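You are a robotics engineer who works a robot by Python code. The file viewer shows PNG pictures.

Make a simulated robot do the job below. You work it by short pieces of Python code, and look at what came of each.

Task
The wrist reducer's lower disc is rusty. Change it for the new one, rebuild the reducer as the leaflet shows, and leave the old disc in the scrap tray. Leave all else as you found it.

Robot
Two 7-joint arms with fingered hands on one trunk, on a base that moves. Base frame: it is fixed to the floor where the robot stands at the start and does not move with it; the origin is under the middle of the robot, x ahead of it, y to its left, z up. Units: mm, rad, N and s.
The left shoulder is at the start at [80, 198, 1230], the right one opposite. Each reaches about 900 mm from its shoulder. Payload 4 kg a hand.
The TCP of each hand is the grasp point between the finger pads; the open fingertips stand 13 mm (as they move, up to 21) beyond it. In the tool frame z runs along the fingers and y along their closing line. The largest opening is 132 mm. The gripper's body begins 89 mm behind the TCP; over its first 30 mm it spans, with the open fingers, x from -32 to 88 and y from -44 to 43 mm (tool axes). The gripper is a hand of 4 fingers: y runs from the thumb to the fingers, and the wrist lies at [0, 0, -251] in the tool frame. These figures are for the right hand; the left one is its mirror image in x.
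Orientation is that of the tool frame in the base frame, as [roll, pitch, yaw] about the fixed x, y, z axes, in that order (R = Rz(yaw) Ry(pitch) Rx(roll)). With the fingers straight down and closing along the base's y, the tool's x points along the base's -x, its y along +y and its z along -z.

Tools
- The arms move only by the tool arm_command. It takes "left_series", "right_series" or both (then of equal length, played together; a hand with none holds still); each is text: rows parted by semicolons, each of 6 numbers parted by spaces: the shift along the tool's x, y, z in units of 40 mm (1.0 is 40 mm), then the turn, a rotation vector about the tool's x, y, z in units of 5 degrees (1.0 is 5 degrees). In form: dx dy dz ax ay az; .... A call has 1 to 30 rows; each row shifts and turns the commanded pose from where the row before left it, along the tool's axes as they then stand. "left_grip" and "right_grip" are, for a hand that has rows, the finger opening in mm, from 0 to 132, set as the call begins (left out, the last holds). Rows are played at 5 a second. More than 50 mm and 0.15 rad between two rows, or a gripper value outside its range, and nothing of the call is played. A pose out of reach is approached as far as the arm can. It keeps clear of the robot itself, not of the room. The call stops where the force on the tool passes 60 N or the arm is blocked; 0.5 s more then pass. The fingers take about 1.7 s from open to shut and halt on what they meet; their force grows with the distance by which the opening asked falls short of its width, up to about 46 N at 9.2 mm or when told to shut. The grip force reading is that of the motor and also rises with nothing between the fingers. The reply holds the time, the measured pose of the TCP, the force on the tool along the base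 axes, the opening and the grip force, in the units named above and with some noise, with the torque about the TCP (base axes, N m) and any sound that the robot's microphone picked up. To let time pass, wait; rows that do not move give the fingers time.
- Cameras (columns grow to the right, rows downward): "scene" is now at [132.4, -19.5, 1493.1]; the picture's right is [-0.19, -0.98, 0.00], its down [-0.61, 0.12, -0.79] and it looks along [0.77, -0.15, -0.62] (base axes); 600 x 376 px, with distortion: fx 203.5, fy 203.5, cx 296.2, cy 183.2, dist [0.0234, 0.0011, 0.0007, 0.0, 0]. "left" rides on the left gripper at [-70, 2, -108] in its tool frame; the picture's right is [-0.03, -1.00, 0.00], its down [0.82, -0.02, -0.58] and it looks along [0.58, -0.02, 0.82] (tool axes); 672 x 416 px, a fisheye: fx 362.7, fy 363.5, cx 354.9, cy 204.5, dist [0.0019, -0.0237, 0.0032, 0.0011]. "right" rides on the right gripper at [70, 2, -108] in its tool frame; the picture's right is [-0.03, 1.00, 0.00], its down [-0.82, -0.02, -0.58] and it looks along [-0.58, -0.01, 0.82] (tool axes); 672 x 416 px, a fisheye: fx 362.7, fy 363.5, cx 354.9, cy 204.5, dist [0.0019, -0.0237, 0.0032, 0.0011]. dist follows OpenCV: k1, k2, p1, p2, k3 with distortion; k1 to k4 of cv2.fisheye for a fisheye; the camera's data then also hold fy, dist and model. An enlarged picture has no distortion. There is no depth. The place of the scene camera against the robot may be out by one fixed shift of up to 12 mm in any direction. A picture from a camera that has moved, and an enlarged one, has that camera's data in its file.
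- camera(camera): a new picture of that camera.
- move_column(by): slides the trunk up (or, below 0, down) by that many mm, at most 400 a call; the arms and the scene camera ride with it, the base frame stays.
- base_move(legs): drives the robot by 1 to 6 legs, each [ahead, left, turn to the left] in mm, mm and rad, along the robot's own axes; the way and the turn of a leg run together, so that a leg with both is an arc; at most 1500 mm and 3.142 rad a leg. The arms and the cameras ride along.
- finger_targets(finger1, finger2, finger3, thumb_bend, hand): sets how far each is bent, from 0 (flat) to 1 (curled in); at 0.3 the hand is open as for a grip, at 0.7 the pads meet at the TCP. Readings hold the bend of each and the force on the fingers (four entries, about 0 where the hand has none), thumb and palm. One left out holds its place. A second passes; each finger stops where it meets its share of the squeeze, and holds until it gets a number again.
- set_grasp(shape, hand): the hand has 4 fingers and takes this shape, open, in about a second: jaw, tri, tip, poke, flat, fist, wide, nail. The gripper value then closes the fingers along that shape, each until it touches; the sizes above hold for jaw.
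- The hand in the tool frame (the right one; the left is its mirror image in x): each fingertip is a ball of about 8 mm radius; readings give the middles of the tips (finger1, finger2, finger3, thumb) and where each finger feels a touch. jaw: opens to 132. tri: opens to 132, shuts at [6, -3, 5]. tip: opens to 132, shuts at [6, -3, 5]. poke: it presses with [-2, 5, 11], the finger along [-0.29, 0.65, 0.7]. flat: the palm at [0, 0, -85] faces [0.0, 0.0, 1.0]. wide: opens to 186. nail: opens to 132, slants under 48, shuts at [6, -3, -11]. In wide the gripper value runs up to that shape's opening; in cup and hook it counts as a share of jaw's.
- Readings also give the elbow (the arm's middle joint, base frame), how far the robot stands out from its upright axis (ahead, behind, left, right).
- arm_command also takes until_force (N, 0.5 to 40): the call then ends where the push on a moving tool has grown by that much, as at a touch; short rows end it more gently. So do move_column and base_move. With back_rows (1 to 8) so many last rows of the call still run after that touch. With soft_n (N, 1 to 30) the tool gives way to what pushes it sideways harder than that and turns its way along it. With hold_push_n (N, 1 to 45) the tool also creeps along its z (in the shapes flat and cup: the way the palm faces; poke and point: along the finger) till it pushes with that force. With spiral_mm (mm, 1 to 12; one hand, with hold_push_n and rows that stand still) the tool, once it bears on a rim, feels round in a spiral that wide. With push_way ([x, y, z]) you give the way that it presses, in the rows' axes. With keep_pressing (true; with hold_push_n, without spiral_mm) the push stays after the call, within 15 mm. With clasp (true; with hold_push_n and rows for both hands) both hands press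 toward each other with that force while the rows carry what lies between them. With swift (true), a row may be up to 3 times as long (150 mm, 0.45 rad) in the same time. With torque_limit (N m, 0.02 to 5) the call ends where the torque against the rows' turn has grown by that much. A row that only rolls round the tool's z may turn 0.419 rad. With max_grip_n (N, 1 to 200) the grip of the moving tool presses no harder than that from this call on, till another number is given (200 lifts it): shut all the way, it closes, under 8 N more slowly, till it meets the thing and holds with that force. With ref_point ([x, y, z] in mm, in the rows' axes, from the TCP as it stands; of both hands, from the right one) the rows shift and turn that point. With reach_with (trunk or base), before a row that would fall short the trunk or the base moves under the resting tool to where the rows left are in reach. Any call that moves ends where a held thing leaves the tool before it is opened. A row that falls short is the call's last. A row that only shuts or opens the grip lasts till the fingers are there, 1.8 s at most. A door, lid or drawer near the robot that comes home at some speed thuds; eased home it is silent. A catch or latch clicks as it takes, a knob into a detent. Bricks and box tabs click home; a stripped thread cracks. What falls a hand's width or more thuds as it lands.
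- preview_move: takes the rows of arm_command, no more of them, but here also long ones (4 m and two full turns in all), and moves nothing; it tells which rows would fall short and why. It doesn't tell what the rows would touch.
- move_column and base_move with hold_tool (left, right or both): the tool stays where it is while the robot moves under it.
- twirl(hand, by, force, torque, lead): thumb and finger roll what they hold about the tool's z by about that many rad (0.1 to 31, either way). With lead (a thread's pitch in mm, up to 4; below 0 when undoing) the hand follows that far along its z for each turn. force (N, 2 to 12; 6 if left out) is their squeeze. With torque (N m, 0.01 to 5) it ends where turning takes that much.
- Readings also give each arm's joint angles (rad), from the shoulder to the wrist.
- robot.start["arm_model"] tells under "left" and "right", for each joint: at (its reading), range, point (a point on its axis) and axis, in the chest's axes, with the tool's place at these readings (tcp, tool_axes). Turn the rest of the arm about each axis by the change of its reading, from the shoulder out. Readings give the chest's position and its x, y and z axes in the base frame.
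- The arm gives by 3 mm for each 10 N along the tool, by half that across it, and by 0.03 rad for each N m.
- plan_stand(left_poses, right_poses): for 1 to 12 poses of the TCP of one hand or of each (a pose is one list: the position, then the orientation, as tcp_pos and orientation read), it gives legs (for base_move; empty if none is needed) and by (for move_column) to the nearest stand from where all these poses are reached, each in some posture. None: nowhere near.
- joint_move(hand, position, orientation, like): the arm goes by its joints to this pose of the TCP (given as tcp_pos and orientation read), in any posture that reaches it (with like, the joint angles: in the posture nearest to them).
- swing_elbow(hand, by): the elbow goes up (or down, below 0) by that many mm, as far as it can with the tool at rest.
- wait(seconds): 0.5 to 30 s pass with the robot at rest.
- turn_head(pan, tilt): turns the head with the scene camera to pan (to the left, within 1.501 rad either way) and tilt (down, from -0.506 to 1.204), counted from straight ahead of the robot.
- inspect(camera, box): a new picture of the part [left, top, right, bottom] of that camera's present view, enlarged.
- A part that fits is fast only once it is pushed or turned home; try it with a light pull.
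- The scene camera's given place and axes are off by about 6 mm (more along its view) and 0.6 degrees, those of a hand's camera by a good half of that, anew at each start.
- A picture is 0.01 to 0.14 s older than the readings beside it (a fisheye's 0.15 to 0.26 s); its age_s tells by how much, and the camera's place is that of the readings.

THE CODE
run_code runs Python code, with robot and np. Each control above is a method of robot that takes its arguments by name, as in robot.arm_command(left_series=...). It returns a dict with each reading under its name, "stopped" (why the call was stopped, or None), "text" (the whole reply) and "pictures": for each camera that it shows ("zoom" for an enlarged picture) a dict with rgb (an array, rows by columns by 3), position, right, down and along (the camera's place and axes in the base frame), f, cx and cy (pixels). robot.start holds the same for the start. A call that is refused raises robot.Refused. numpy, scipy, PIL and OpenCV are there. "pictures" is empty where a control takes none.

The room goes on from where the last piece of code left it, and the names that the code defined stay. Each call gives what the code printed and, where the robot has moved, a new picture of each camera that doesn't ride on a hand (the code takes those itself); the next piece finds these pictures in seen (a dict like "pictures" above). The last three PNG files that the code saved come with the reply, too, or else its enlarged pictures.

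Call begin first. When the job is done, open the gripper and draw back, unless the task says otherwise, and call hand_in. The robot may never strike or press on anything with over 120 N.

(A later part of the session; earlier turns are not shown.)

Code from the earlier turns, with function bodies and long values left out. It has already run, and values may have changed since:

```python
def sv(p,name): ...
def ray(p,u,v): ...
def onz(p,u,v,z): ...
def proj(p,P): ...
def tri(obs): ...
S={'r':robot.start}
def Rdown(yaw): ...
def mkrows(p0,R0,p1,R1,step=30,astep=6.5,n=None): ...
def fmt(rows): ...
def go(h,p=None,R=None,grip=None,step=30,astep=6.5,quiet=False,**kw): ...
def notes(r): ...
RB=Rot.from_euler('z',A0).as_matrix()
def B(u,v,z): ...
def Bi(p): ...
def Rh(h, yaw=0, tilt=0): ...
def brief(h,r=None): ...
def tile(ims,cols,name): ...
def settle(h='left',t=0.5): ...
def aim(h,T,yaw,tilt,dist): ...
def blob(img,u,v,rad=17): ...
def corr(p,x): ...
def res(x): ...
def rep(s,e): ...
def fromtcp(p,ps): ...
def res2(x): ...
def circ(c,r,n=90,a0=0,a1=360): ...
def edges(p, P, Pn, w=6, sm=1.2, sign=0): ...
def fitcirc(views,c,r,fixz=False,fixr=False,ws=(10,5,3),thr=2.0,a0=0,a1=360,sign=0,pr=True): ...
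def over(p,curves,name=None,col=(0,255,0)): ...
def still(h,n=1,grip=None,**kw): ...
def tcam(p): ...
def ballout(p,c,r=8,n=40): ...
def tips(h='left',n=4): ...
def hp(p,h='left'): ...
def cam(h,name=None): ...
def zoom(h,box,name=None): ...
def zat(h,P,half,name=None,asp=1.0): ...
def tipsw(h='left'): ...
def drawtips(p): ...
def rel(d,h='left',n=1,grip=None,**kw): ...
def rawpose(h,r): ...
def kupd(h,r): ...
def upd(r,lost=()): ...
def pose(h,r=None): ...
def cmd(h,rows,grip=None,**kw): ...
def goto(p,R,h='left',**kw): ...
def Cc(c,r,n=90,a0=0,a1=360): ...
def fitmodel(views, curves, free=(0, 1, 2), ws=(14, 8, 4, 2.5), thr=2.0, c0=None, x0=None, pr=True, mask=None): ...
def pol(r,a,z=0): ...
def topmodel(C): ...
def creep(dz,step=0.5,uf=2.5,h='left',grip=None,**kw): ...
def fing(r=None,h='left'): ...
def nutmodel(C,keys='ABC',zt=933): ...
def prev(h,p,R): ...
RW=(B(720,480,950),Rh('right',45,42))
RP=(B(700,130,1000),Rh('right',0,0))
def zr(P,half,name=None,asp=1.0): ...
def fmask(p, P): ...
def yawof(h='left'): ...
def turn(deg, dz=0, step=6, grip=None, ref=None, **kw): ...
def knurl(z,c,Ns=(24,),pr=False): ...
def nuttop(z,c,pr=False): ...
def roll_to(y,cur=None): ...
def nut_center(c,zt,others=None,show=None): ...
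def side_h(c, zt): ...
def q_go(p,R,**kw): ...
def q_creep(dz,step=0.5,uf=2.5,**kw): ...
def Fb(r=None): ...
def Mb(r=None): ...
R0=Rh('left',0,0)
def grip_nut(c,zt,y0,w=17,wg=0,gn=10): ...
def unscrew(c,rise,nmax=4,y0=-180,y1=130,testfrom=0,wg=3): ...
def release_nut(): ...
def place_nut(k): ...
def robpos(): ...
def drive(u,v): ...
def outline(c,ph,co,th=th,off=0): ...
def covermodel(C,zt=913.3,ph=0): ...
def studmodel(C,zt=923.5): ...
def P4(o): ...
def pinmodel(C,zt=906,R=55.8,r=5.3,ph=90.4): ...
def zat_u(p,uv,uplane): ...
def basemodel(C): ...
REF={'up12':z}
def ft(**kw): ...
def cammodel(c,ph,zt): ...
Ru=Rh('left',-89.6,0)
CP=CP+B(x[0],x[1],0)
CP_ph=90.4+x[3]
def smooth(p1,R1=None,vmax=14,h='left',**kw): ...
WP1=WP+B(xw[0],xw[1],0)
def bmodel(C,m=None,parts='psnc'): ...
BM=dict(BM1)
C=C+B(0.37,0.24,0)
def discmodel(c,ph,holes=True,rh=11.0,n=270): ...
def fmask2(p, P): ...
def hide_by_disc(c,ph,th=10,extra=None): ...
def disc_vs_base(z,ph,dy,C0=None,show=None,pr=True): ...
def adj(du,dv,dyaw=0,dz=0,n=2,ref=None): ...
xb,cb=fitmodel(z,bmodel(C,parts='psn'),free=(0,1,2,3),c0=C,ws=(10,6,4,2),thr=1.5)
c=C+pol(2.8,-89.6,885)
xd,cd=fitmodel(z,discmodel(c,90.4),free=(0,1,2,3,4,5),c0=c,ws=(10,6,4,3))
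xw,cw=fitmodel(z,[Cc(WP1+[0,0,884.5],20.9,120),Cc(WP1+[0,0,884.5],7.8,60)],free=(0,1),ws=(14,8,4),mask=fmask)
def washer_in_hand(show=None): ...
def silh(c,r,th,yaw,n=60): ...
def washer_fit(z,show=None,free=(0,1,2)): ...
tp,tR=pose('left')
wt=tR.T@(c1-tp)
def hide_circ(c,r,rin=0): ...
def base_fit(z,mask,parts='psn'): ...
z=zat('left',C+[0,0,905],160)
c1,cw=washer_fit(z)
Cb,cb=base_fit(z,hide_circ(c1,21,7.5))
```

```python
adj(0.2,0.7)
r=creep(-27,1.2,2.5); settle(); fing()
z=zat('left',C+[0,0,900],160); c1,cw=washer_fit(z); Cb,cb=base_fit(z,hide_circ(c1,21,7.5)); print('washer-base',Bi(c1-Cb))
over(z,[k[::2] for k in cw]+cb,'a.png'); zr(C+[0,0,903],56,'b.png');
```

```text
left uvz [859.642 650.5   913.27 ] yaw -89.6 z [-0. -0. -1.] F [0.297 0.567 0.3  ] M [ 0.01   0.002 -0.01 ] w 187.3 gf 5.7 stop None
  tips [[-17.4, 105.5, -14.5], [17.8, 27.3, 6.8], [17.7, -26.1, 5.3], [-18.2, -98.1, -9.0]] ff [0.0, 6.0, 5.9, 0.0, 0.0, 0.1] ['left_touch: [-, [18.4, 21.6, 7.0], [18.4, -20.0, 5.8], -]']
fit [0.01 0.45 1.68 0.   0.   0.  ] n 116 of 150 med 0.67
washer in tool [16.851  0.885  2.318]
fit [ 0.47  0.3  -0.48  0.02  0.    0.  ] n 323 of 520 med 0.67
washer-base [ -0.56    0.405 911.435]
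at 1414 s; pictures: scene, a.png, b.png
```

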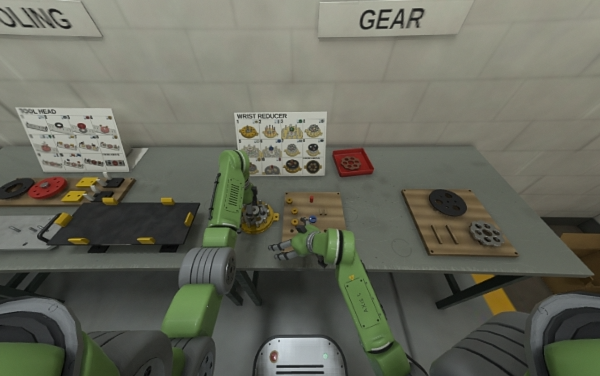

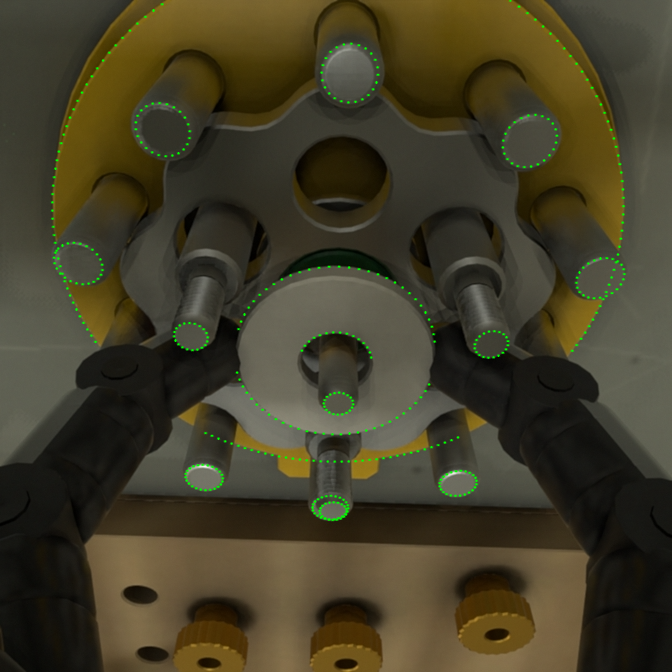

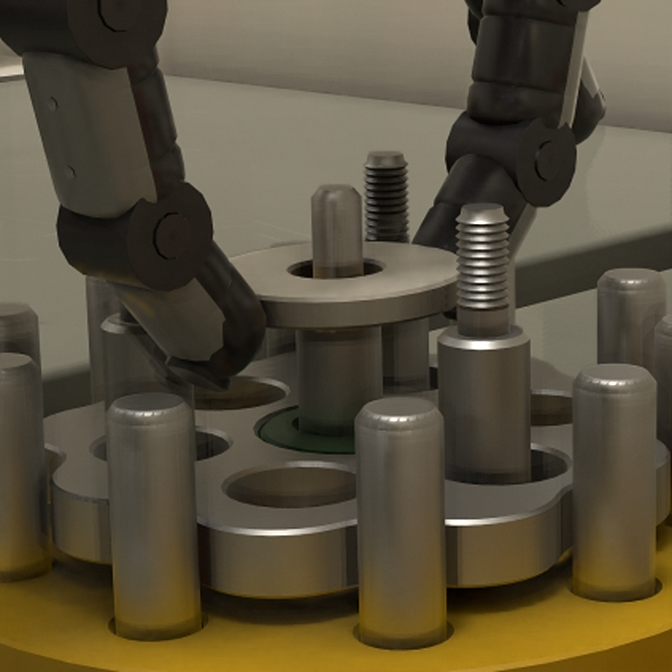

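```python
adj(0.5,-0.1)
r=creep(-16,0.5,2.5); settle(); fing()
ims=[zr(C+[0,0,897],56)['rgb'][::-1,::-1]]
if pose('left')[0][2]<902.5:
    rel((0,0,0.7),n=1)
    ft(finger2=0.585,finger3=0.585); ft(finger2=0.565,finger3=0.565); fing()
    ims.append(zr(C+[0,0,897],56)['rgb'][::-1,::-1])
tile(ims,2,'a.png'); z=zat('left',C+[0,0,890],130,'b.png')
```

```text
left uvz [860.192 651.578 900.587] yaw -89.6 z [-0.001 -0.    -1.   ] F [ 1.941 -0.028  0.   ] M [-0.043  0.012  0.01 ] w 187.3 gf 4.4 stop stopped in row 27 (left hand): the force on the tool changed by as much as was asked; the commanded pose now lies on the row's line, as far along as the tool got
    ["stopped in row 27 (left hand): the force on the tool changed by as much as was asked; the commanded pose now lies on the row's line, as far along as the tool got"]
  tips [[-17.4, 105.5, -14.5], [17.8, 29.9, 5.5], [18.4, -24.0, 4.7], [-18.2, -98.1, -9.0]] ff [0.1, 4.2, 4.8, 0.1, 0.0, 0.1] ['left_touch: [-, [18.9, 25.2, 5.5], [17.8, -17.2, 4.7], -]']
  tips [[-17.4, 105.5, -14.5], [17.4, 32.0, 4.7], [18.4, -30.6, 5.1], [-18.2, -98.1, -9.0]] ff [0.1, 0.0, 0.0, 0.0, 0.0, 0.0] []
at 1426 s; pictures: scene, a.png, b.png
```

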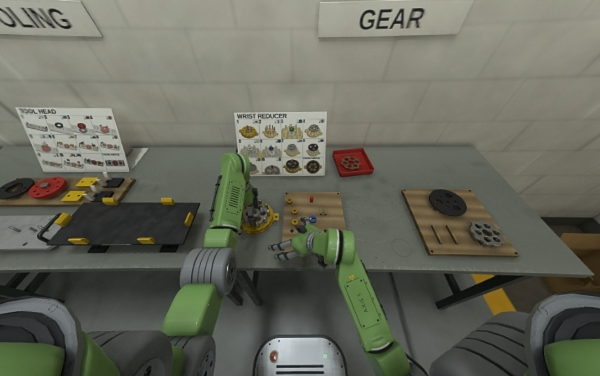

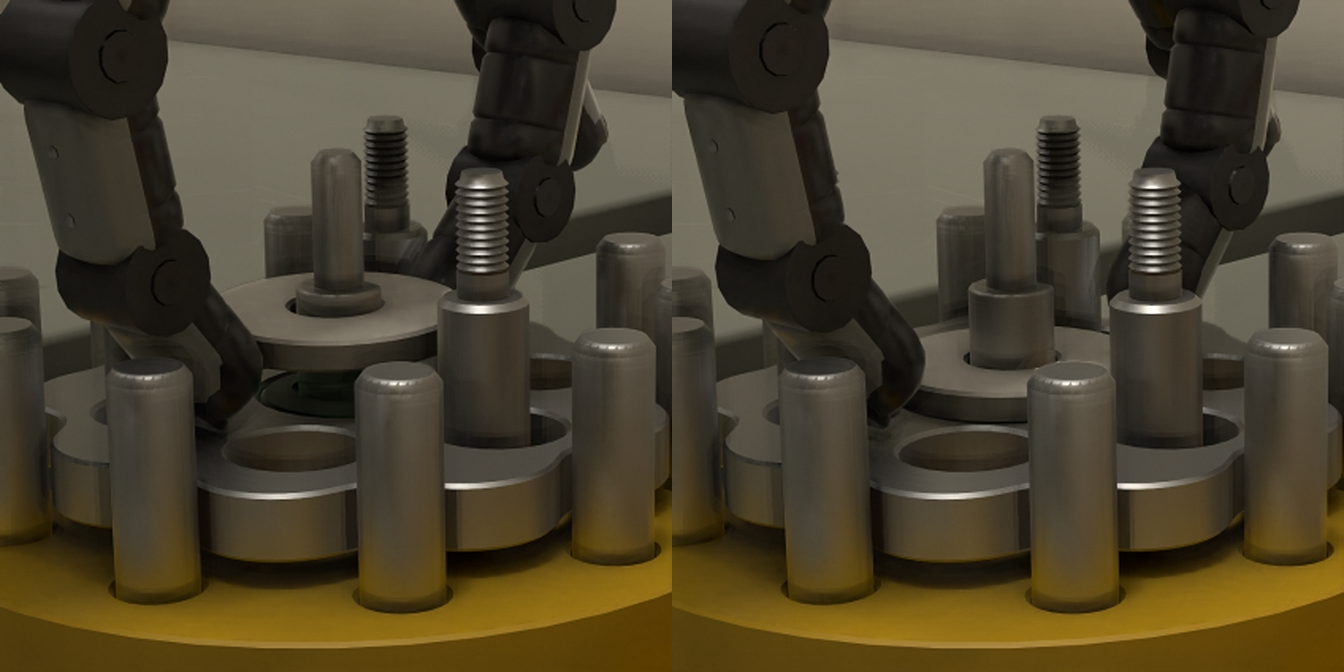

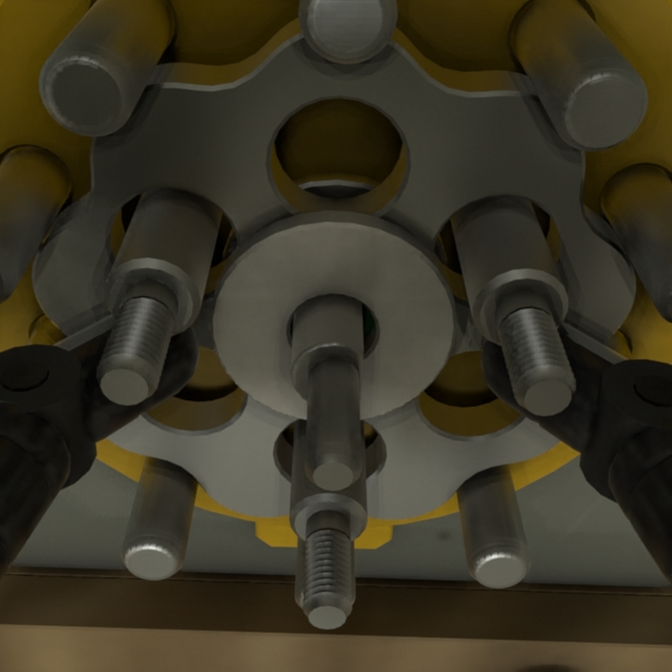

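```python
for k,v in S.items():
    if k in('r',): continue
    try:
        print(k,[Bi(v[0]).round(1), round(float(np.degrees(np.arctan2(*Bi(-v[1][:,0])[[1,0]]))),1)])
    except Exception as e: print(k,v if not isinstance(v,dict) else v.keys())
print(BM); print(Bi(CP),CP_ph, Bi(RW[0]),Bi(RP[0]))
```

```text
knob_pick [array([843.7, 623.4, 945. ]), -150.1]
knob_lift [array([843.6, 623.7, 965.6]), -150.0]
knob_place [array([913.9, 385.7, 900.8]), -149.8]
yaw 100
cover_pick [array([859.1, 631.7, 914.5]), -180.0]
cover_inhand [-0.804  0.303 -1.902 -1.472  0.     0.   ]
cover_place [array([ 913.1, -170.1,  891.6]), -179.8]
cover_at [-2.692  0.042  1.244  0.701  0.     0.   ]
up_pick [array([859. , 639. , 900.9]), -179.6]
up_place [array([ 771.4, -236.5,  892.6]), -179.6]
cam_pick [array([858.7, 651. , 905.7]), 90.4]
cam_lift [array([858.3, 651. , 943.9]), 90.4]
cam_place [array([835.2, 410.7, 886.4]), 90.5]
low_pick [array([859.3, 626.7, 887.1]), -179.6]
wash_place [array([871.9, 368. , 888.7]), 90.5]
{'pr': np.float64(71.52531603963227), 'pz': np.float64(871.3040692735397), 'sR': np.float64(31.067188624441858), 'sz': np.float64(924.1318665003233), 'sr': np.float64(2.9820865549064304), 'hz': np.float64(923.6004694159876), 'hr': np.float64(2.836669117487497), 'nR': np.float64(56.04605469435792), 'nz': np.float64(902.6252511711525), 'nr': np.float64(4.790661565297388), 'ang': np.float64(0.3924630456276144), 'cz': np.float64(884.3146927789362), 'cr': np.float64(14.97003089812367), 'ce': np.float64(2.7764907200103246)}
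[835.985 396.553   0.   ] 87.54412467191736 [720. 480. 950.] [ 700.  130. 1000.]
at 1426 s; pictures: none, as the robot has not moved
```

```python
settle(); brief('left'); fing()
r=creep(12,1,3.0)
if not r['stopped']:
    r=creep(40,3,4.0)
settle(); brief('left'); fing()
z1=zr(C+[0,0,895],70); z2=zat('left',C+[0,0,890],120)
tile([z1['rgb'][::-1,::-1],z2['rgb']],2,'a.png')
```

```text
left uvz [860.101 650.744 901.549] yaw -89.6 z [ 0.001 -0.001 -1.   ] F [0.472 0.194 0.3  ] M [-0.014 -0.033  0.02 ] w 187.4 gf 0.0 stop None
  tips [[-17.4, 105.5, -14.5], [17.4, 32.0, 4.7], [18.4, -30.6, 5.1], [-18.2, -98.1, -9.0]] ff [0.1, 0.1, 0.1, 0.0, 0.1, 0.0] []
left uvz [859.872 650.537 913.307] yaw -89.6 z [ 0.001 -0.001 -1.   ] F [ 0.352 -0.237  0.4  ] M [-0.014  0.018  0.04 ] w 187.4 gf 0.1 stop None
left uvz [859.453 650.498 953.753] yaw -89.6 z [ 0.001 -0.001 -1.   ] F [0.1   0.529 0.4  ] M [ 0.023 -0.016 -0.04 ] w 187.4 gf 0.2 stop None
left uvz [859.453 650.498 953.753] yaw -89.6 z [ 0.001 -0.001 -1.   ] F [-0.646  0.179  1.5  ] M [ 0.041 -0.002  0.   ] w 187.4 gf 0.1 stop None
  tips [[-17.4, 105.5, -14.5], [17.4, 32.0, 4.7], [18.4, -30.6, 5.1], [-18.2, -98.1, -9.0]] ff [0.0, 0.0, 0.0, 0.0, 0.1, 0.1] []
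at 1433 s; pictures: scene, a.png
```

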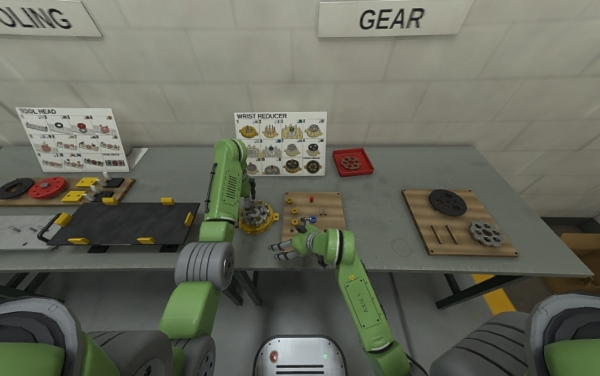

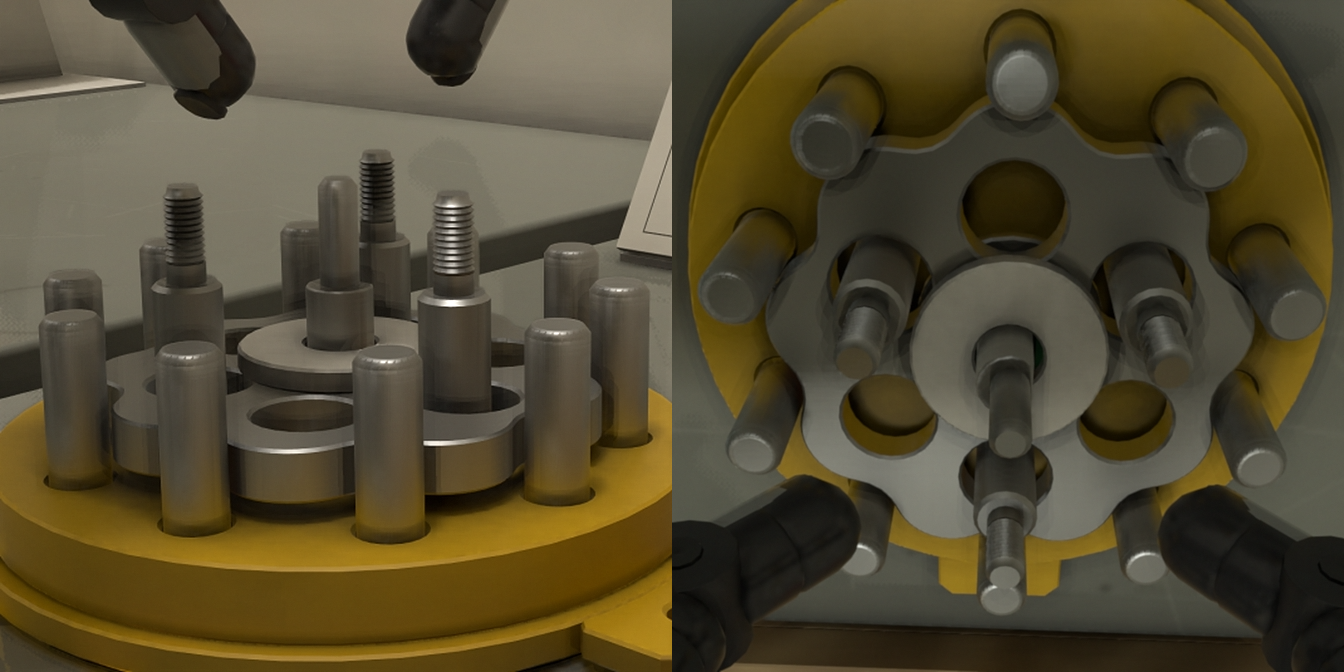

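```python
goto(*RP,h='right')
p,R=pose('left')
goto(p+[0,0,15],R)
print(Bi(CP))
tgt=CP+B(0,14.5,945)
goto(tgt,Ru)
z=zat('left',CP+[0,0,878.5],70)
x,cv=fitmodel(z,cammodel(CP,CP_ph,878.5),free=(0,1,2,3),c0=CP+[0,0,878.5],mask=fmask,ws=(20,12,6,4))
im=over(z,[k[::2] for k in cv])
zs=zoom('scene',[228,105,335,182])
tile([im,zs['rgb']],2,'a.png')
```

```text
right uvz [699.466 129.223 997.079] yaw 0.1 z [ 0.    -0.001 -1.   ] F [ 0.565 -0.807  0.   ] M [ 0.023 -0.016  0.   ] w 131.8 gf 0.1 stop None
left uvz [859.298 650.269 969.02 ] yaw -89.7 z [ 0.001 -0.001 -1.   ] F [ 0.373  0.175 -0.4  ] M [-0.037 -0.017  0.   ] w 187.4 gf 0.1 stop None
[835.985 396.553   0.   ]
left uvz [836.169 410.733 945.534] yaw -89.7 z [ 0.     0.001 -1.   ] F [1.041 0.407 1.2  ] M [-0.008  0.039  0.   ] w 187.4 gf 0.1 stop None
fit [-0.39  0.36  3.32 -0.09  0.    0.  ] n 110 of 114 med 0.21
at 1441 s; pictures: scene, a.png
```

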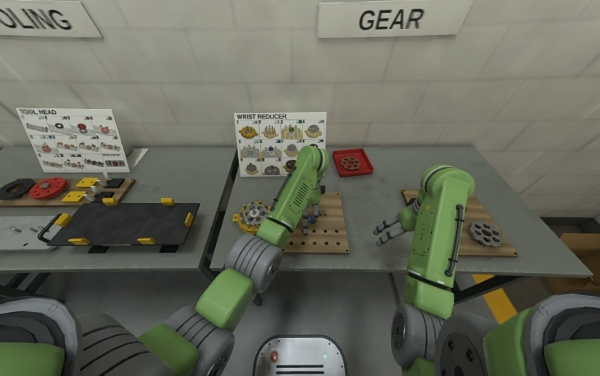

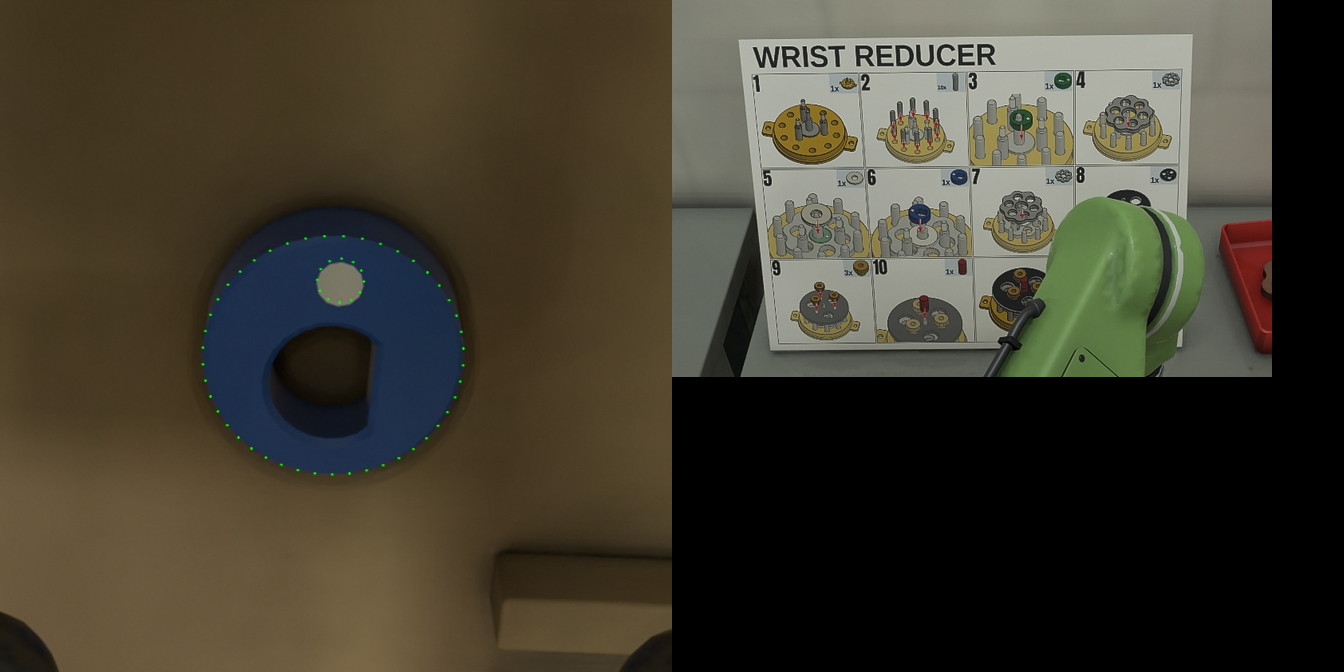

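```python
zr0=REF['cam_hand']
print(type(zr0), zr0.keys() if isinstance(zr0,dict) else len(zr0))
def cam_in_tool(z,ph=90.4,c0=None,show=None,pr=True):
    tp,tR=z['tcp']; c=tp+tR@[14.5,0,4.5] if c0 is None else c0
    cc=c.copy(); zt=cc[2]; cc[2]=0
    x,cv=fitmodel(z,cammodel(cc,ph,zt),free=(0,1,2,3),c0=c,mask=fmask,ws=(24,14,8,4),pr=pr)
    c1=c+B(*x[:3]); t=tR.T@(c1-tp)
    yw=np.degrees(np.arctan2(*(RB.T@tR[:,0])[[1,0]]))
    print('cam bench',Bi(c1).round(2),'ph %.2f'%(ph+x[3]),'in tool',t.round(2),'ph-yaw %.2f'%(ph+x[3]-yw))
    return c1,ph+x[3],t,over(z,[k[::2] for k in cv],show)
ims=[]
try:
    o=cam_in_tool(zr0); ims.append(o[3])
except Exception as e: print(e)
ft(finger2=0.585,finger3=0.585); fing()
Ru2=Rh('left',-89.6-2.9,0)
goto(CP+B(0,14.5,903),Ru2)
z=zat('left',CP+[0,0,880],80); o=cam_in_tool(z,CP_ph,CP+[0,0,881]); ims.append(o[3])
tile(ims,2,'a.png')
```

```text
<class 'dict'> dict_keys(['position', 'right', 'down', 'along', 'f', 'cx', 'cy', 'age_s', 'rgb', 'tcp'])
fit [ 0.89  2.25 -0.64 -2.82  0.    0.  ] n 104 of 114 med 1.05
cam bench [859.32 638.77 938.71] ph 87.58 in tool [12.25 -0.91  5.15] ph-yaw 177.18
  tips [[-17.4, 105.5, -14.5], [18.0, 28.0, 5.0], [18.6, -27.8, 5.2], [-18.2, -98.1, -9.0]] ff [0.0, 0.0, 0.0, 0.0, 0.0, 0.1] []
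left uvz [836.224 410.879 903.   ] yaw -92.4 z [ 0.001 -0.002 -1.   ] F [ 0.433  0.39  -0.4  ] M [-0.016 -0.023  0.   ] w 187.3 gf 0.1 stop None
fit [-0.36  1.24  0.36 -0.45  0.    0.  ] n 102 of 114 med 0.30
cam bench [835.63 397.8  881.36] ph 87.09 in tool [13.05  0.07 21.67] ph-yaw 179.46
at 1443 s; pictures: scene, a.png
```

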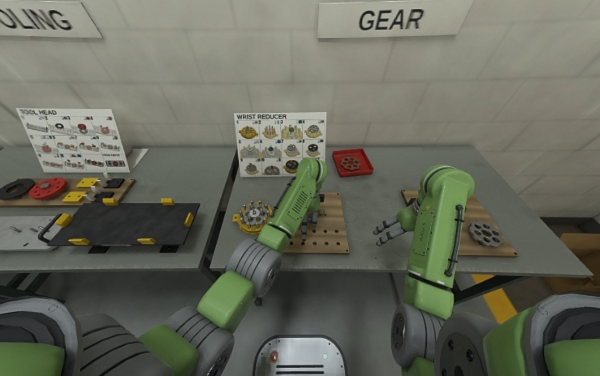

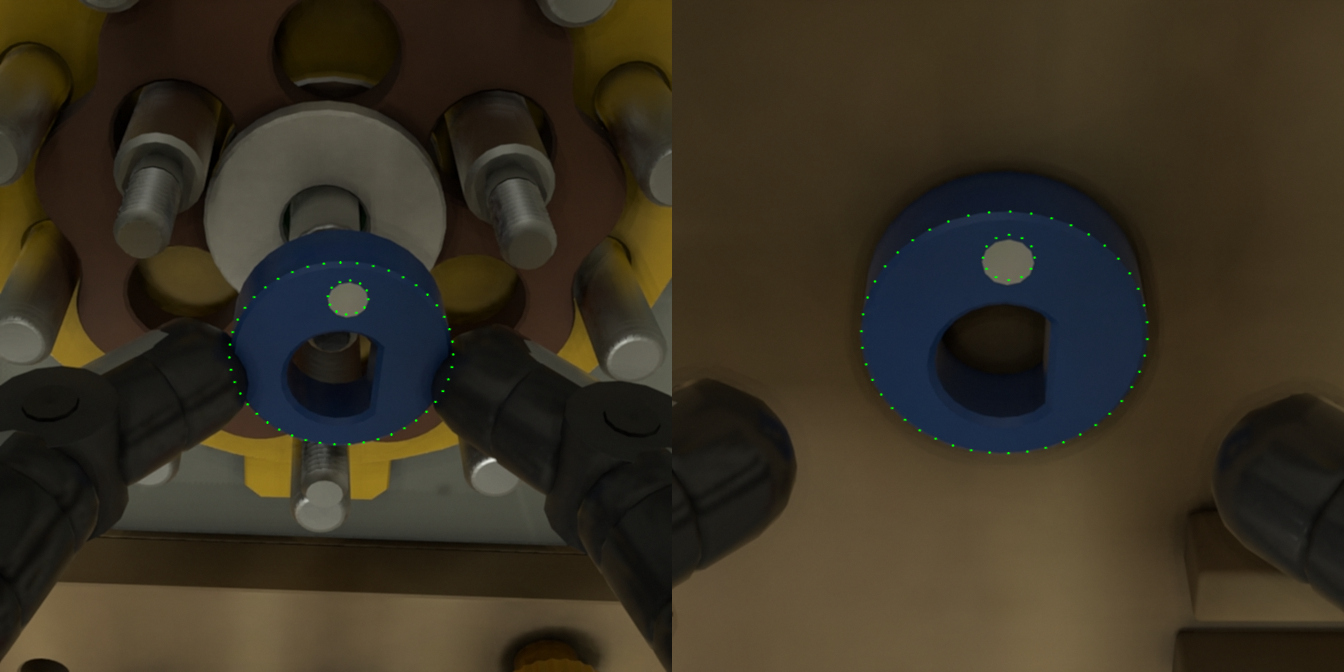

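```python
def cammodel2(c,ph,zt): return [Cc(c+[0,0,zt],15.0,90),Cc(c+pol(9.6,ph,zt),2.6,24)]
creep(-13,1,2.5)
r=creep(-10,0.4,2.0); settle(); brief('left'); fing()
z=zat('left',CP+[0,0,880],80); o=cam_in_tool(z,CP_ph,CP+[0,0,881],show='a.png')
```

```text
left uvz [836.093 410.934 890.396] yaw -92.3 z [ 0.001 -0.002 -1.   ] F [ 1.02  -0.004  0.3  ] M [ 0.059  0.012 -0.01 ] w 187.3 gf 0.0 stop None
left uvz [836.811 410.428 884.67 ] yaw -92.3 z [ 0.    -0.005 -1.   ] F [-0.706 -0.036  1.8  ] M [ 0.004  0.031 -0.02 ] w 187.3 gf 0.4 stop stopped in row 21 (left hand): the force on the tool changed by as much as was asked; the commanded pose now lies on the row's line, as far along as the tool got
    ["stopped in row 21 (left hand): the force on the tool changed by as much as was asked; the commanded pose now lies on the row's line, as far along as the tool got"]
left uvz [836.823 410.378 884.436] yaw -92.3 z [ 0.001 -0.004 -1.   ] F [-0.115  0.589  0.4  ] M [ 0.014 -0.018 -0.01 ] w 187.3 gf 0.1 stop None
  tips [[-17.4, 105.5, -14.5], [18.6, 28.4, 5.0], [17.3, -27.8, 5.8], [-18.2, -98.1, -9.0]] ff [0.1, 0.0, 0.2, 0.0, 0.0, 0.0] []
fit [ 0.25  0.26 -0.59 -0.6   0.    0.  ] n 99 of 114 med 0.26
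cam bench [836.24 396.82 880.41] ph 86.95 in tool [13.56  0.06  4.09] ph-yaw 179.20
at 1452 s; pictures: scene, a.png
```

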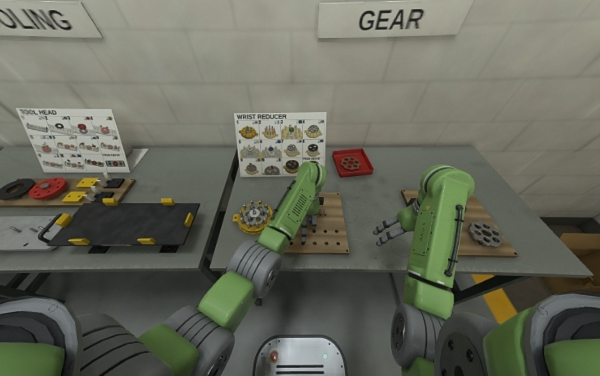

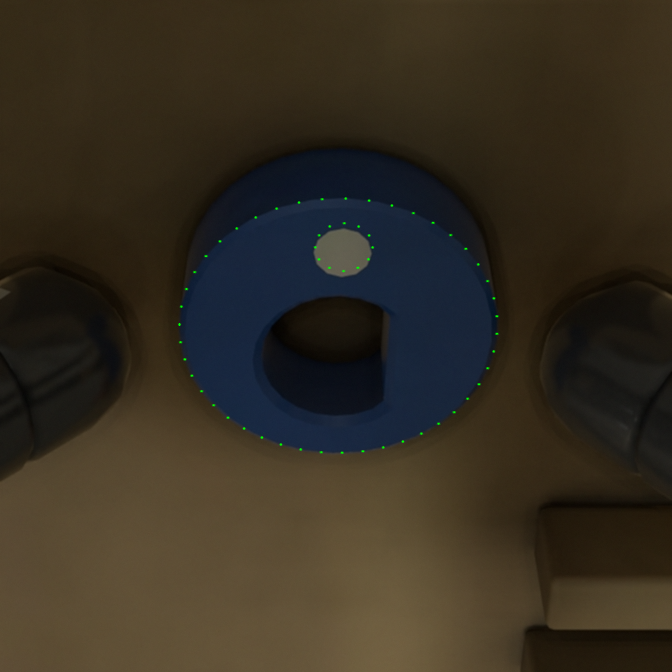

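```python
for i in range(8):
    r=rel((0,0,-0.4)); settle(); 
    print(round(pose('left')[0][2],2),Fb(),S['r']['left_finger forces'],S['r']['left_fingertips'][1:3])
    if Fb()[2]>2.0: break
```

```text
884.04 [-0.043 -0.824  1.6  ] [0.1, 0.7, 0.8, 0.0, 0.0, 0.0] [[18.6, 28.4, 5.0], [17.3, -27.8, 5.8]]
884.49 [ 0.235 -0.158  1.7  ] [0.0, 0.2, 1.5, 0.0, 0.0, 0.1] [[17.4, 28.2, 4.7], [17.3, -27.8, 5.8]]
884.3 [ 0.649  0.331 -0.6  ] [0.0, 0.0, 0.0, 0.0, 0.0, 0.0] [[18.4, 26.7, 5.7], [17.3, -27.8, 5.8]]
884.0 [-0.331  0.649  1.4  ] [0.0, 0.0, 1.0, 0.0, 0.0, 0.0] [[18.0, 27.7, 4.9], [17.3, -27.8, 5.8]]
883.6 [-0.194  0.472  1.7  ] [0.1, 0.0, 1.1, 0.0, 0.1, 0.0] [[18.0, 27.7, 4.9], [17.3, -27.8, 5.8]]
884.32 [-0.237 -0.352  3.7  ] [0.1, 3.3, 0.1, 0.0, 0.1, 0.1] [[17.3, 27.8, 5.8], [17.3, -27.8, 5.8]]
at 1458 s; pictures: scene
```

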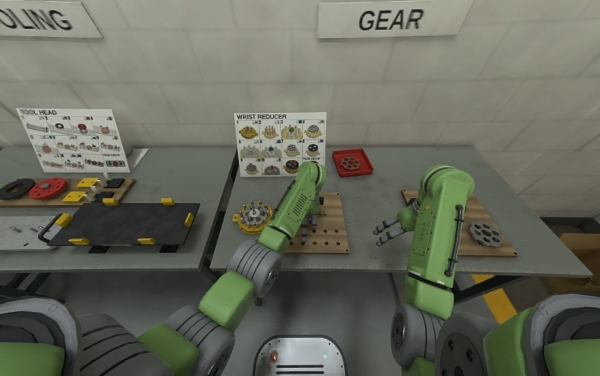

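```python
for i in range(5):
    rel((0,0,0.4)); settle(); ff=S['r']['left_finger forces']
    print(round(pose('left')[0][2],2),Fb(),ff)
    if max(ff[1:3])<0.3: break
still('left',1,max_grip_n=20)
for b in (0.605,0.62,0.632,0.645):
    ft(finger2=b,finger3=b); print(b,Fb(),round(pose('left')[0][2],2)); fing()
z=zat('left',CP+[0,0,880],80); o=cam_in_tool(z,CP_ph,CP+[0,0,881],show='a.png')
```

```text
884.6 [-1.391  0.34   3.9  ] [0.0, 3.1, 0.4, 0.0, 0.1, 0.1]
884.9 [-1.331  0.555  2.8  ] [0.0, 2.8, 0.6, 0.1, 0.1, 0.1]
884.8 [-0.058  0.294  1.7  ] [0.0, 1.3, 0.0, 0.0, 0.0, 0.1]
885.1 [-0.254  0.256  0.   ] [0.1, 0.1, 0.0, 0.0, 0.1, 0.1]
0.605 [-0.058  0.294  0.3  ] 885.1
  tips [[-17.4, 105.5, -14.5], [18.1, 25.1, 5.0], [18.5, -24.4, 5.4], [-18.0, -100.0, -10.6]] ff [0.0, 0.0, 0.0, 0.1, 0.1, 0.0] []
0.62 [ 0.802 -0.455  0.2  ] 884.91
  tips [[-17.4, 105.5, -14.5], [17.8, 20.0, 4.2], [18.4, -22.2, 5.2], [-18.2, -99.9, -9.7]] ff [0.0, 1.5, 1.3, 0.0, 0.0, 0.0] ['left_touch: [-, [17.1, 13.9, 3.6], [17.9, -16.0, 5.1], -]']
0.632 [1.001 0.094 1.8  ] 885.05
  tips [[-17.4, 105.5, -14.5], [17.7, 20.6, 6.4], [18.3, -19.7, 5.8], [-18.2, -99.9, -9.7]] ff [0.0, 4.1, 5.6, 0.0, 0.1, 0.1] ['left_touch: [-, [17.5, 15.0, 5.8], [17.6, -15.2, 8.1], -]']
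0.645 [-0.215  0.06  -0.1  ] 884.97
  tips [[-17.4, 105.5, -14.5], [17.7, 18.8, 4.7], [18.1, -21.8, 4.0], [-18.2, -99.9, -9.7]] ff [0.1, 5.4, 5.4, 0.1, 0.0, 0.0] ['left_touch: [-, [17.9, 14.0, 5.3], [16.4, -16.3, 5.2], -]']
fit [ 0.26  2.22  0.3  -0.98  0.    0.  ] n 79 of 114 med 0.31
cam bench [836.25 398.78 881.3 ] ph 86.57 in tool [12.14 -1.    3.71] ph-yaw 178.66
at 1470 s; pictures: scene, a.png
```

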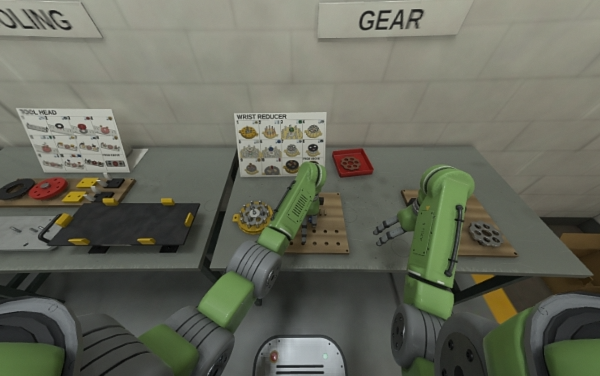

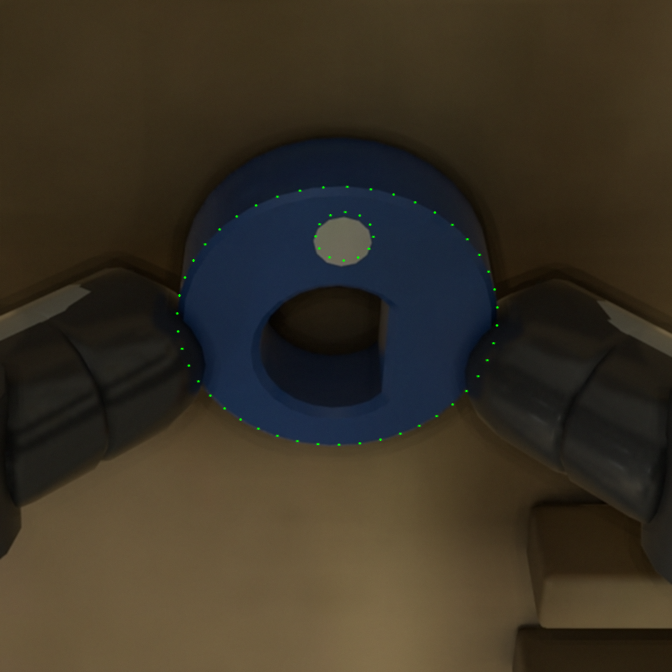

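```python
q_creep(3,0.5,4); settle(); fing()
ft(finger2=0.655,finger3=0.655); fing()
q_creep(12,1,4); settle(); brief('left'); fing()
z=zat('left',pose('left')[0]+pose('left')[1]@[14,0,5],80); o=cam_in_tool(z,CP_ph,show='a.png')
```

```text
tips [[-17.4, 105.5, -14.5], [17.7, 18.8, 4.7], [18.1, -21.8, 4.0], [-18.2, -99.9, -9.7]] ff [0.0, 5.4, 5.5, 0.0, 0.1, 0.0] ['left_touch: [-, [17.7, 13.3, 4.8], [17.2, -15.5, 5.3], -]']
  tips [[-17.4, 105.5, -14.5], [18.1, 18.8, 7.1], [17.7, -20.8, 6.7], [-18.2, -99.9, -9.7]] ff [0.0, 5.8, 6.0, 0.0, 0.1, 0.0] ['left_touch: [-, [16.9, 14.3, 7.1], [16.9, -15.6, 7.2], -]']
left uvz [835.974 410.97  899.871] yaw -92.1 z [ 0.002 -0.003 -1.   ] F [ 0.215 -0.06  -0.6  ] M [ 0.01  -0.049 -0.02 ] w 189.1 gf 6.1 stop None
  tips [[-17.4, 105.5, -14.5], [18.1, 18.8, 7.1], [17.7, -20.8, 6.7], [-18.2, -99.9, -9.7]] ff [0.0, 5.7, 5.7, 0.0, 0.0, 0.0] ['left_touch: [-, [17.1, 14.2, 7.2], [16.8, -15.4, 7.6], -]']
fit [ 0.61  0.85 -3.31 -0.13  0.    0.  ] n 56 of 114 med 0.44
cam bench [836.06 397.32 892.11] ph 87.42 in tool [13.61 -0.57  7.8 ] ph-yaw 179.52
at 1476 s; pictures: scene, a.png
```

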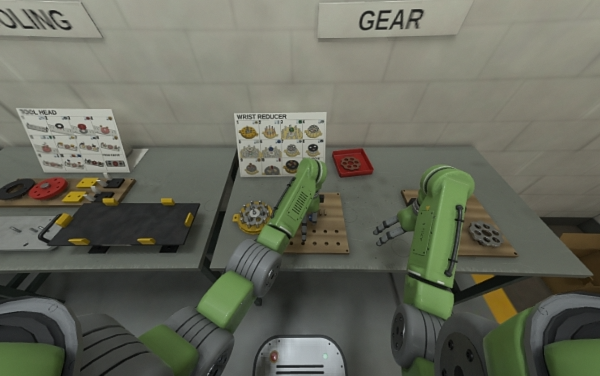

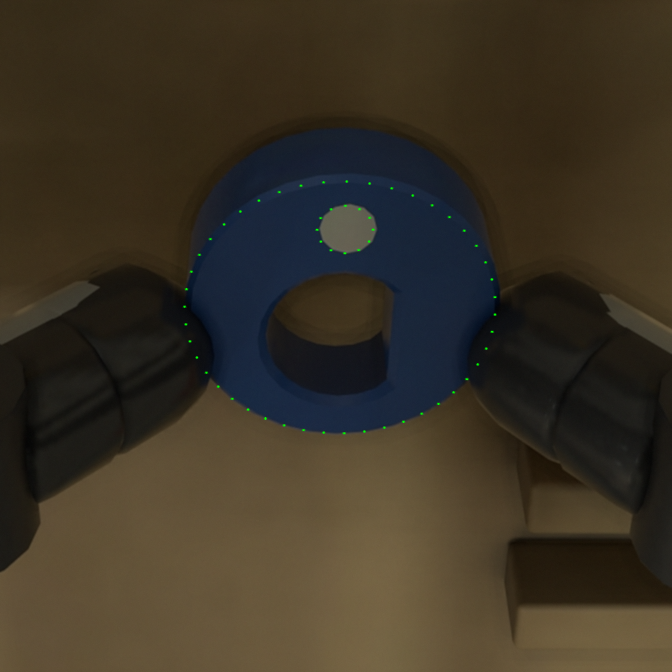

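```python
p,R=pose('left')
smooth(p+[0,0,55],R,vmax=8)
smooth(C+B(0,2.8+14.3,955),Ru,vmax=14); fing()
goto(*RW,h='right')
smooth(C+B(0,2.8+14.3,946),Ru,vmax=4); fing()
z1=zr(C+[0,0,915],70); z2=zat('left',C+[0,0,915],110)
o=cam_in_tool(z2,90.4)
tile([z1['rgb'][::-1,::-1],o[3]],2,'a.png')
```

```text
left uvz [835.946 411.139 954.488] yaw -92.1 z [ 0.002 -0.003 -1.   ] F [-0.096  0.491  0.   ] M [-0.008 -0.012 -0.01 ] w 189.1 gf 5.6 stop None
left uvz [858.847 649.932 955.421] yaw -89.8 z [-0. -0. -1.] F [-0.077  0.393  0.2  ] M [-0.008  0.039 -0.03 ] w 189.1 gf 5.9 stop None
  tips [[-17.4, 105.5, -14.5], [18.1, 18.8, 7.1], [17.7, -20.8, 6.7], [-18.2, -99.9, -9.7]] ff [0.0, 5.8, 5.7, 0.0, 0.0, 0.1] ['left_touch: [-, [16.7, 14.3, 7.5], [16.5, -16.4, 8.0], -]']
right uvz [701.555 196.656 987.87 ] yaw 8.2 z [ 0.127  0.055 -0.99 ] F [-0.548  0.199  0.3  ] M [-0.027  0.035  0.   ] w 131.8 gf 0.1 stop stopped in row 4 (right hand): the arm was blocked (arm near the robot's body); the commanded pose is now the measured one
    ['stops so far: 1', "stopped in row 4 (right hand): the arm was blocked (arm near the robot's body); the commanded pose is now the measured one"]
right uvz [701.475 196.16  988.184] yaw 8.2 z [ 0.128  0.054 -0.99 ] F [ 0.352 -0.237  0.7  ] M [-0.023  0.016  0.02 ] w 131.8 gf 0.1 stop None
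    ['stops so far: 1']
left uvz [859.088 649.827 945.545] yaw -89.7 z [-0. -0. -1.] F [ 0.134 -0.687 -0.5  ] M [ 0.029  0.006 -0.01 ] w 189.1 gf 5.5 stop None
    ['stops so far: 1']
  tips [[-17.4, 105.5, -14.5], [18.1, 18.8, 7.1], [17.7, -20.8, 6.7], [-18.2, -99.9, -9.7]] ff [0.0, 5.8, 5.7, 0.0, 0.0, 0.1] ['left_touch: [-, [18.1, 14.2, 7.2], [17.2, -15.9, 7.4], -]']
fit [ 0.74  3.04 -0.98 -0.34  0.    0.  ] n 90 of 114 med 0.94
cam bench [859.92 638.37 940.07] ph 90.06 in tool [11.46 -0.76  5.48] ph-yaw 179.71
at 1490 s; pictures: scene, a.png
```

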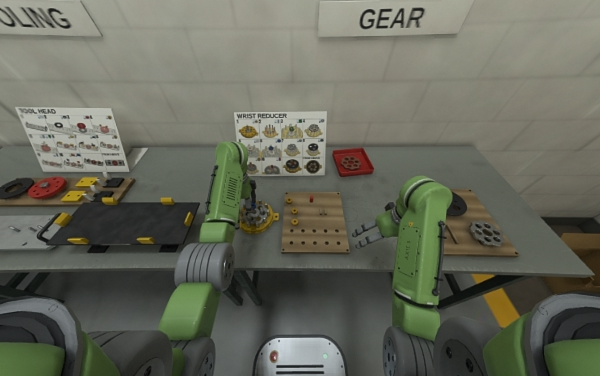

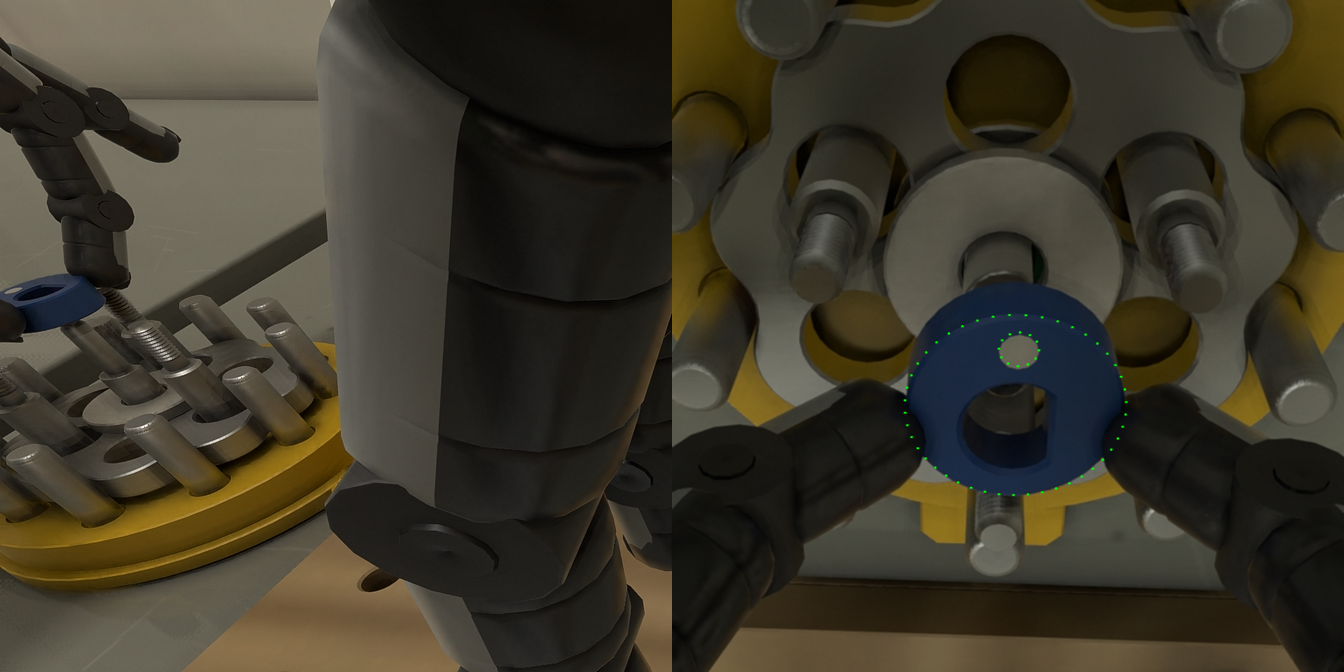

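```python
print(S['r']['text'])
print(RB.T@RW[1], robpos())
```

```text
time: 1489.7
left_tcp_pos: [968.3, 472.2, 944.3]
left_orientation: [3.141, 0.0, -1.761]
left_ft_force: [1.2, 0.0, 0.8]
left_mean force: [-0.38, -0.42, -0.3]
left_moment: [0.0, 0.0, 0.01]
left_width: 189.1
left_finger_force: 6.0
left_shape: fingers
left_bend: [0.0, 0.63, 0.61, 0.3]
left_finger forces: [0.0, 5.8, 5.7, 0.0, 0.0, 0.1]
left_fingertips: [[-17.4, 105.5, -14.5], [18.1, 18.8, 7.1], [17.7, -20.8, 6.7], [-18.2, -99.9, -9.7]]
left_touch: [-, [18.1, 14.2, 7.2], [17.2, -15.9, 7.4], -]
left_joint angles: [-0.005, 0.08, 1.203, 0.569, 2.269, 2.347, -0.873]
left_elbow: [667.3, 528.9, 1145.0]
right_tcp_pos: [726.7, 57.2, 988.4]
right_orientation: [3.107, 0.135, 3.091]
right_ft_force: [-0.4, 0.3, 0.7]
right_mean force: [0.1, 0.11, 0.34]
right_moment: [-0.02, 0.02, 0.01]
right_width: 131.8
right_finger_force: 0.0
right_shape: jaw
right_bend: [0.3, 0.3, 0.3, 0.3]
right_finger forces: [0.0, 0.0, 0.0, 0.0, 0.1, 0.0]
right_fingertips: [[18.2, 74.5, 5.0], [-17.6, 74.2, 5.4], [-18.1, -74.4, 4.5], [17.7, -73.7, 5.3]]
right_joint angles: [0.244, -0.724, 1.459, 1.412, 2.039, 2.752, 0.04]
right_elbow: [436.9, 163.5, 1100.0]
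trunk travel left (down, up): [-736.0, 104.0]
robot x, y, heading: [370.2, 389.0, -0.186]
stands out: [681.0, 275.0, 290.0, 344.0]
chest position: [373.4, 385.8, 1327.8]
chest axes: [[0.983, -0.1836, -0.002], [0.1836, 0.983, 0.0001], [0.002, -0.0005, 1.0]]
head pan, tilt: [0.0, 0.85]
stops so far: 1
[[-0.525 -0.707  0.473]
 [-0.525  0.707  0.473]
 [-0.669  0.    -0.743]] (np.float64(288.71480877464893), np.float64(452.7833910317581), 0.007000000000000006)
at 1490 s; pictures: none, as the robot has not moved
```

```python
r=upd(robot.swing_elbow(hand='right',by=60)); print(r['right_elbow'],r['right_joint angles'],r['stopped']); settle()
p0,R0r=pose('right')
rows=mkrows(p0,R0r,RW[0],RW[1],30,6.5)
print(robot.preview_move(right_series=fmt(rows))['text'])
fing()
```

```text
[436.9, 163.5, 1100.0] [0.244, -0.724, 1.459, 1.412, 2.039, 2.752, 0.04] None
every row is in reach
right fingertips at the last pose, as now bent (base frame): [[749.0, 388.0, 934.0], [771.0, 403.0, 958.0], [854.0, 281.0, 958.0], [832.0, 266.0, 934.0]]
  tips [[-17.4, 105.5, -14.5], [18.1, 18.8, 7.1], [17.7, -20.8, 6.7], [-18.2, -99.9, -9.7]] ff [0.0, 5.8, 5.7, 0.0, 0.0, 0.0] ['left_touch: [-, [17.0, 14.0, 7.1], [16.8, -15.8, 7.2], -]']
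at 1491 s; pictures: scene
```

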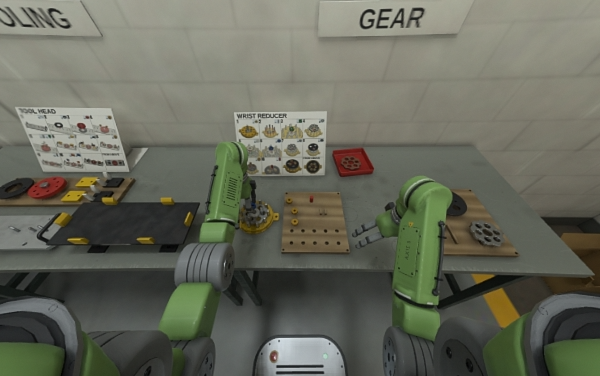

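```python
print(r['text'].split('\n')[-3:])
r=go('right',RW[0],RW[1],step=12,astep=3); print(r['right_elbow'],r['right_joint angles'])
settle(); fing()
```

```text
['chest axes: [[0.983, -0.1836, -0.002], [0.1836, 0.983, 0.0001], [0.002, -0.0005, 1.0]]', 'head pan, tilt: [0.0, 0.85]', 'stops so far: 1']
right uvz [719.458 479.503 950.   ] yaw 45.0 z [ 0.473  0.476 -0.741] F [ 0.41  -0.531 -1.   ] M [-0.002  0.01   0.04 ] w 131.8 gf 0.1 stop None
    ['stops so far: 1']
[381.3, 170.3, 1015.1] [-0.433, -0.482, 0.552, 2.033, 2.866, 1.681, 0.759]
  tips [[-17.4, 105.5, -14.5], [18.1, 18.8, 7.1], [17.7, -20.8, 6.7], [-18.2, -99.9, -9.7]] ff [0.0, 5.7, 5.6, 0.1, 0.0, 0.1] ['left_touch: [-, [16.9, 12.9, 7.0], [17.0, -16.0, 7.4], -]']
at 1496 s; pictures: scene
```

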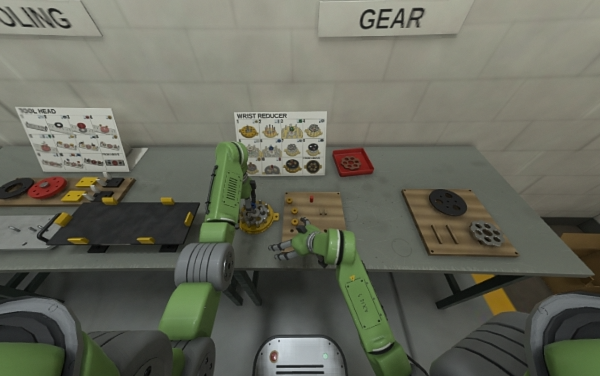

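```python
def cam_vs_base(z,show=None):
    tp,tR=z['tcp']; c=tp+tR@[13.5,-0.6,7.0]; cc=c.copy(); cc[2]=0
    M=[Cc(c-[0,0,0.4],15.0,60,90+100,90+260),Cc(c,14.3,60,90-75,90+75),Cc(c-[0,0,9.6],15.0,60,90-70,90+70),Cc(c+pol(9.6,90.4),2.6,24)]
    x,cv=fitmodel(z,M,free=(0,1,2,3),c0=c,mask=fmask,ws=(16,10,6,3),thr=1.2)
    c1=c+B(*x[:3])
    m=hide_circ(c1,16.5)
    Cb,cb=base_fit(z,m)
    print('cam in tool',(tR.T@(c1-tp)).round(2),'ph %.2f'%(90.4+x[3]),'cam-base',Bi(c1-Cb).round(2),'tcp-base',Bi(tp-Cb).round(2))
    return c1,Cb,over(z,[k[fmask(z,k)][::2] for k in cv]+cb,show)
z2=zat('left',C+[0,0,912],150)
o=cam_vs_base(z2)
z1=zr(C+[0,0,918],55)
tile([z1['rgb'][::-1,::-1],o[2]],2,'a.png')
```

```text
fit [-0.42  0.86  0.19 -4.19  0.    0.  ] n 144 of 204 med 0.66
fit [ 0.07 -0.08  1.24  0.02  0.    0.  ] n 311 of 520 med 0.59
cam in tool [12.64 -0.18  6.81] ph 86.21 cam-base [  0.42   4.28 937.26] tcp-base [  0.17  16.91 944.07]
at 1496 s; pictures: a.png
```

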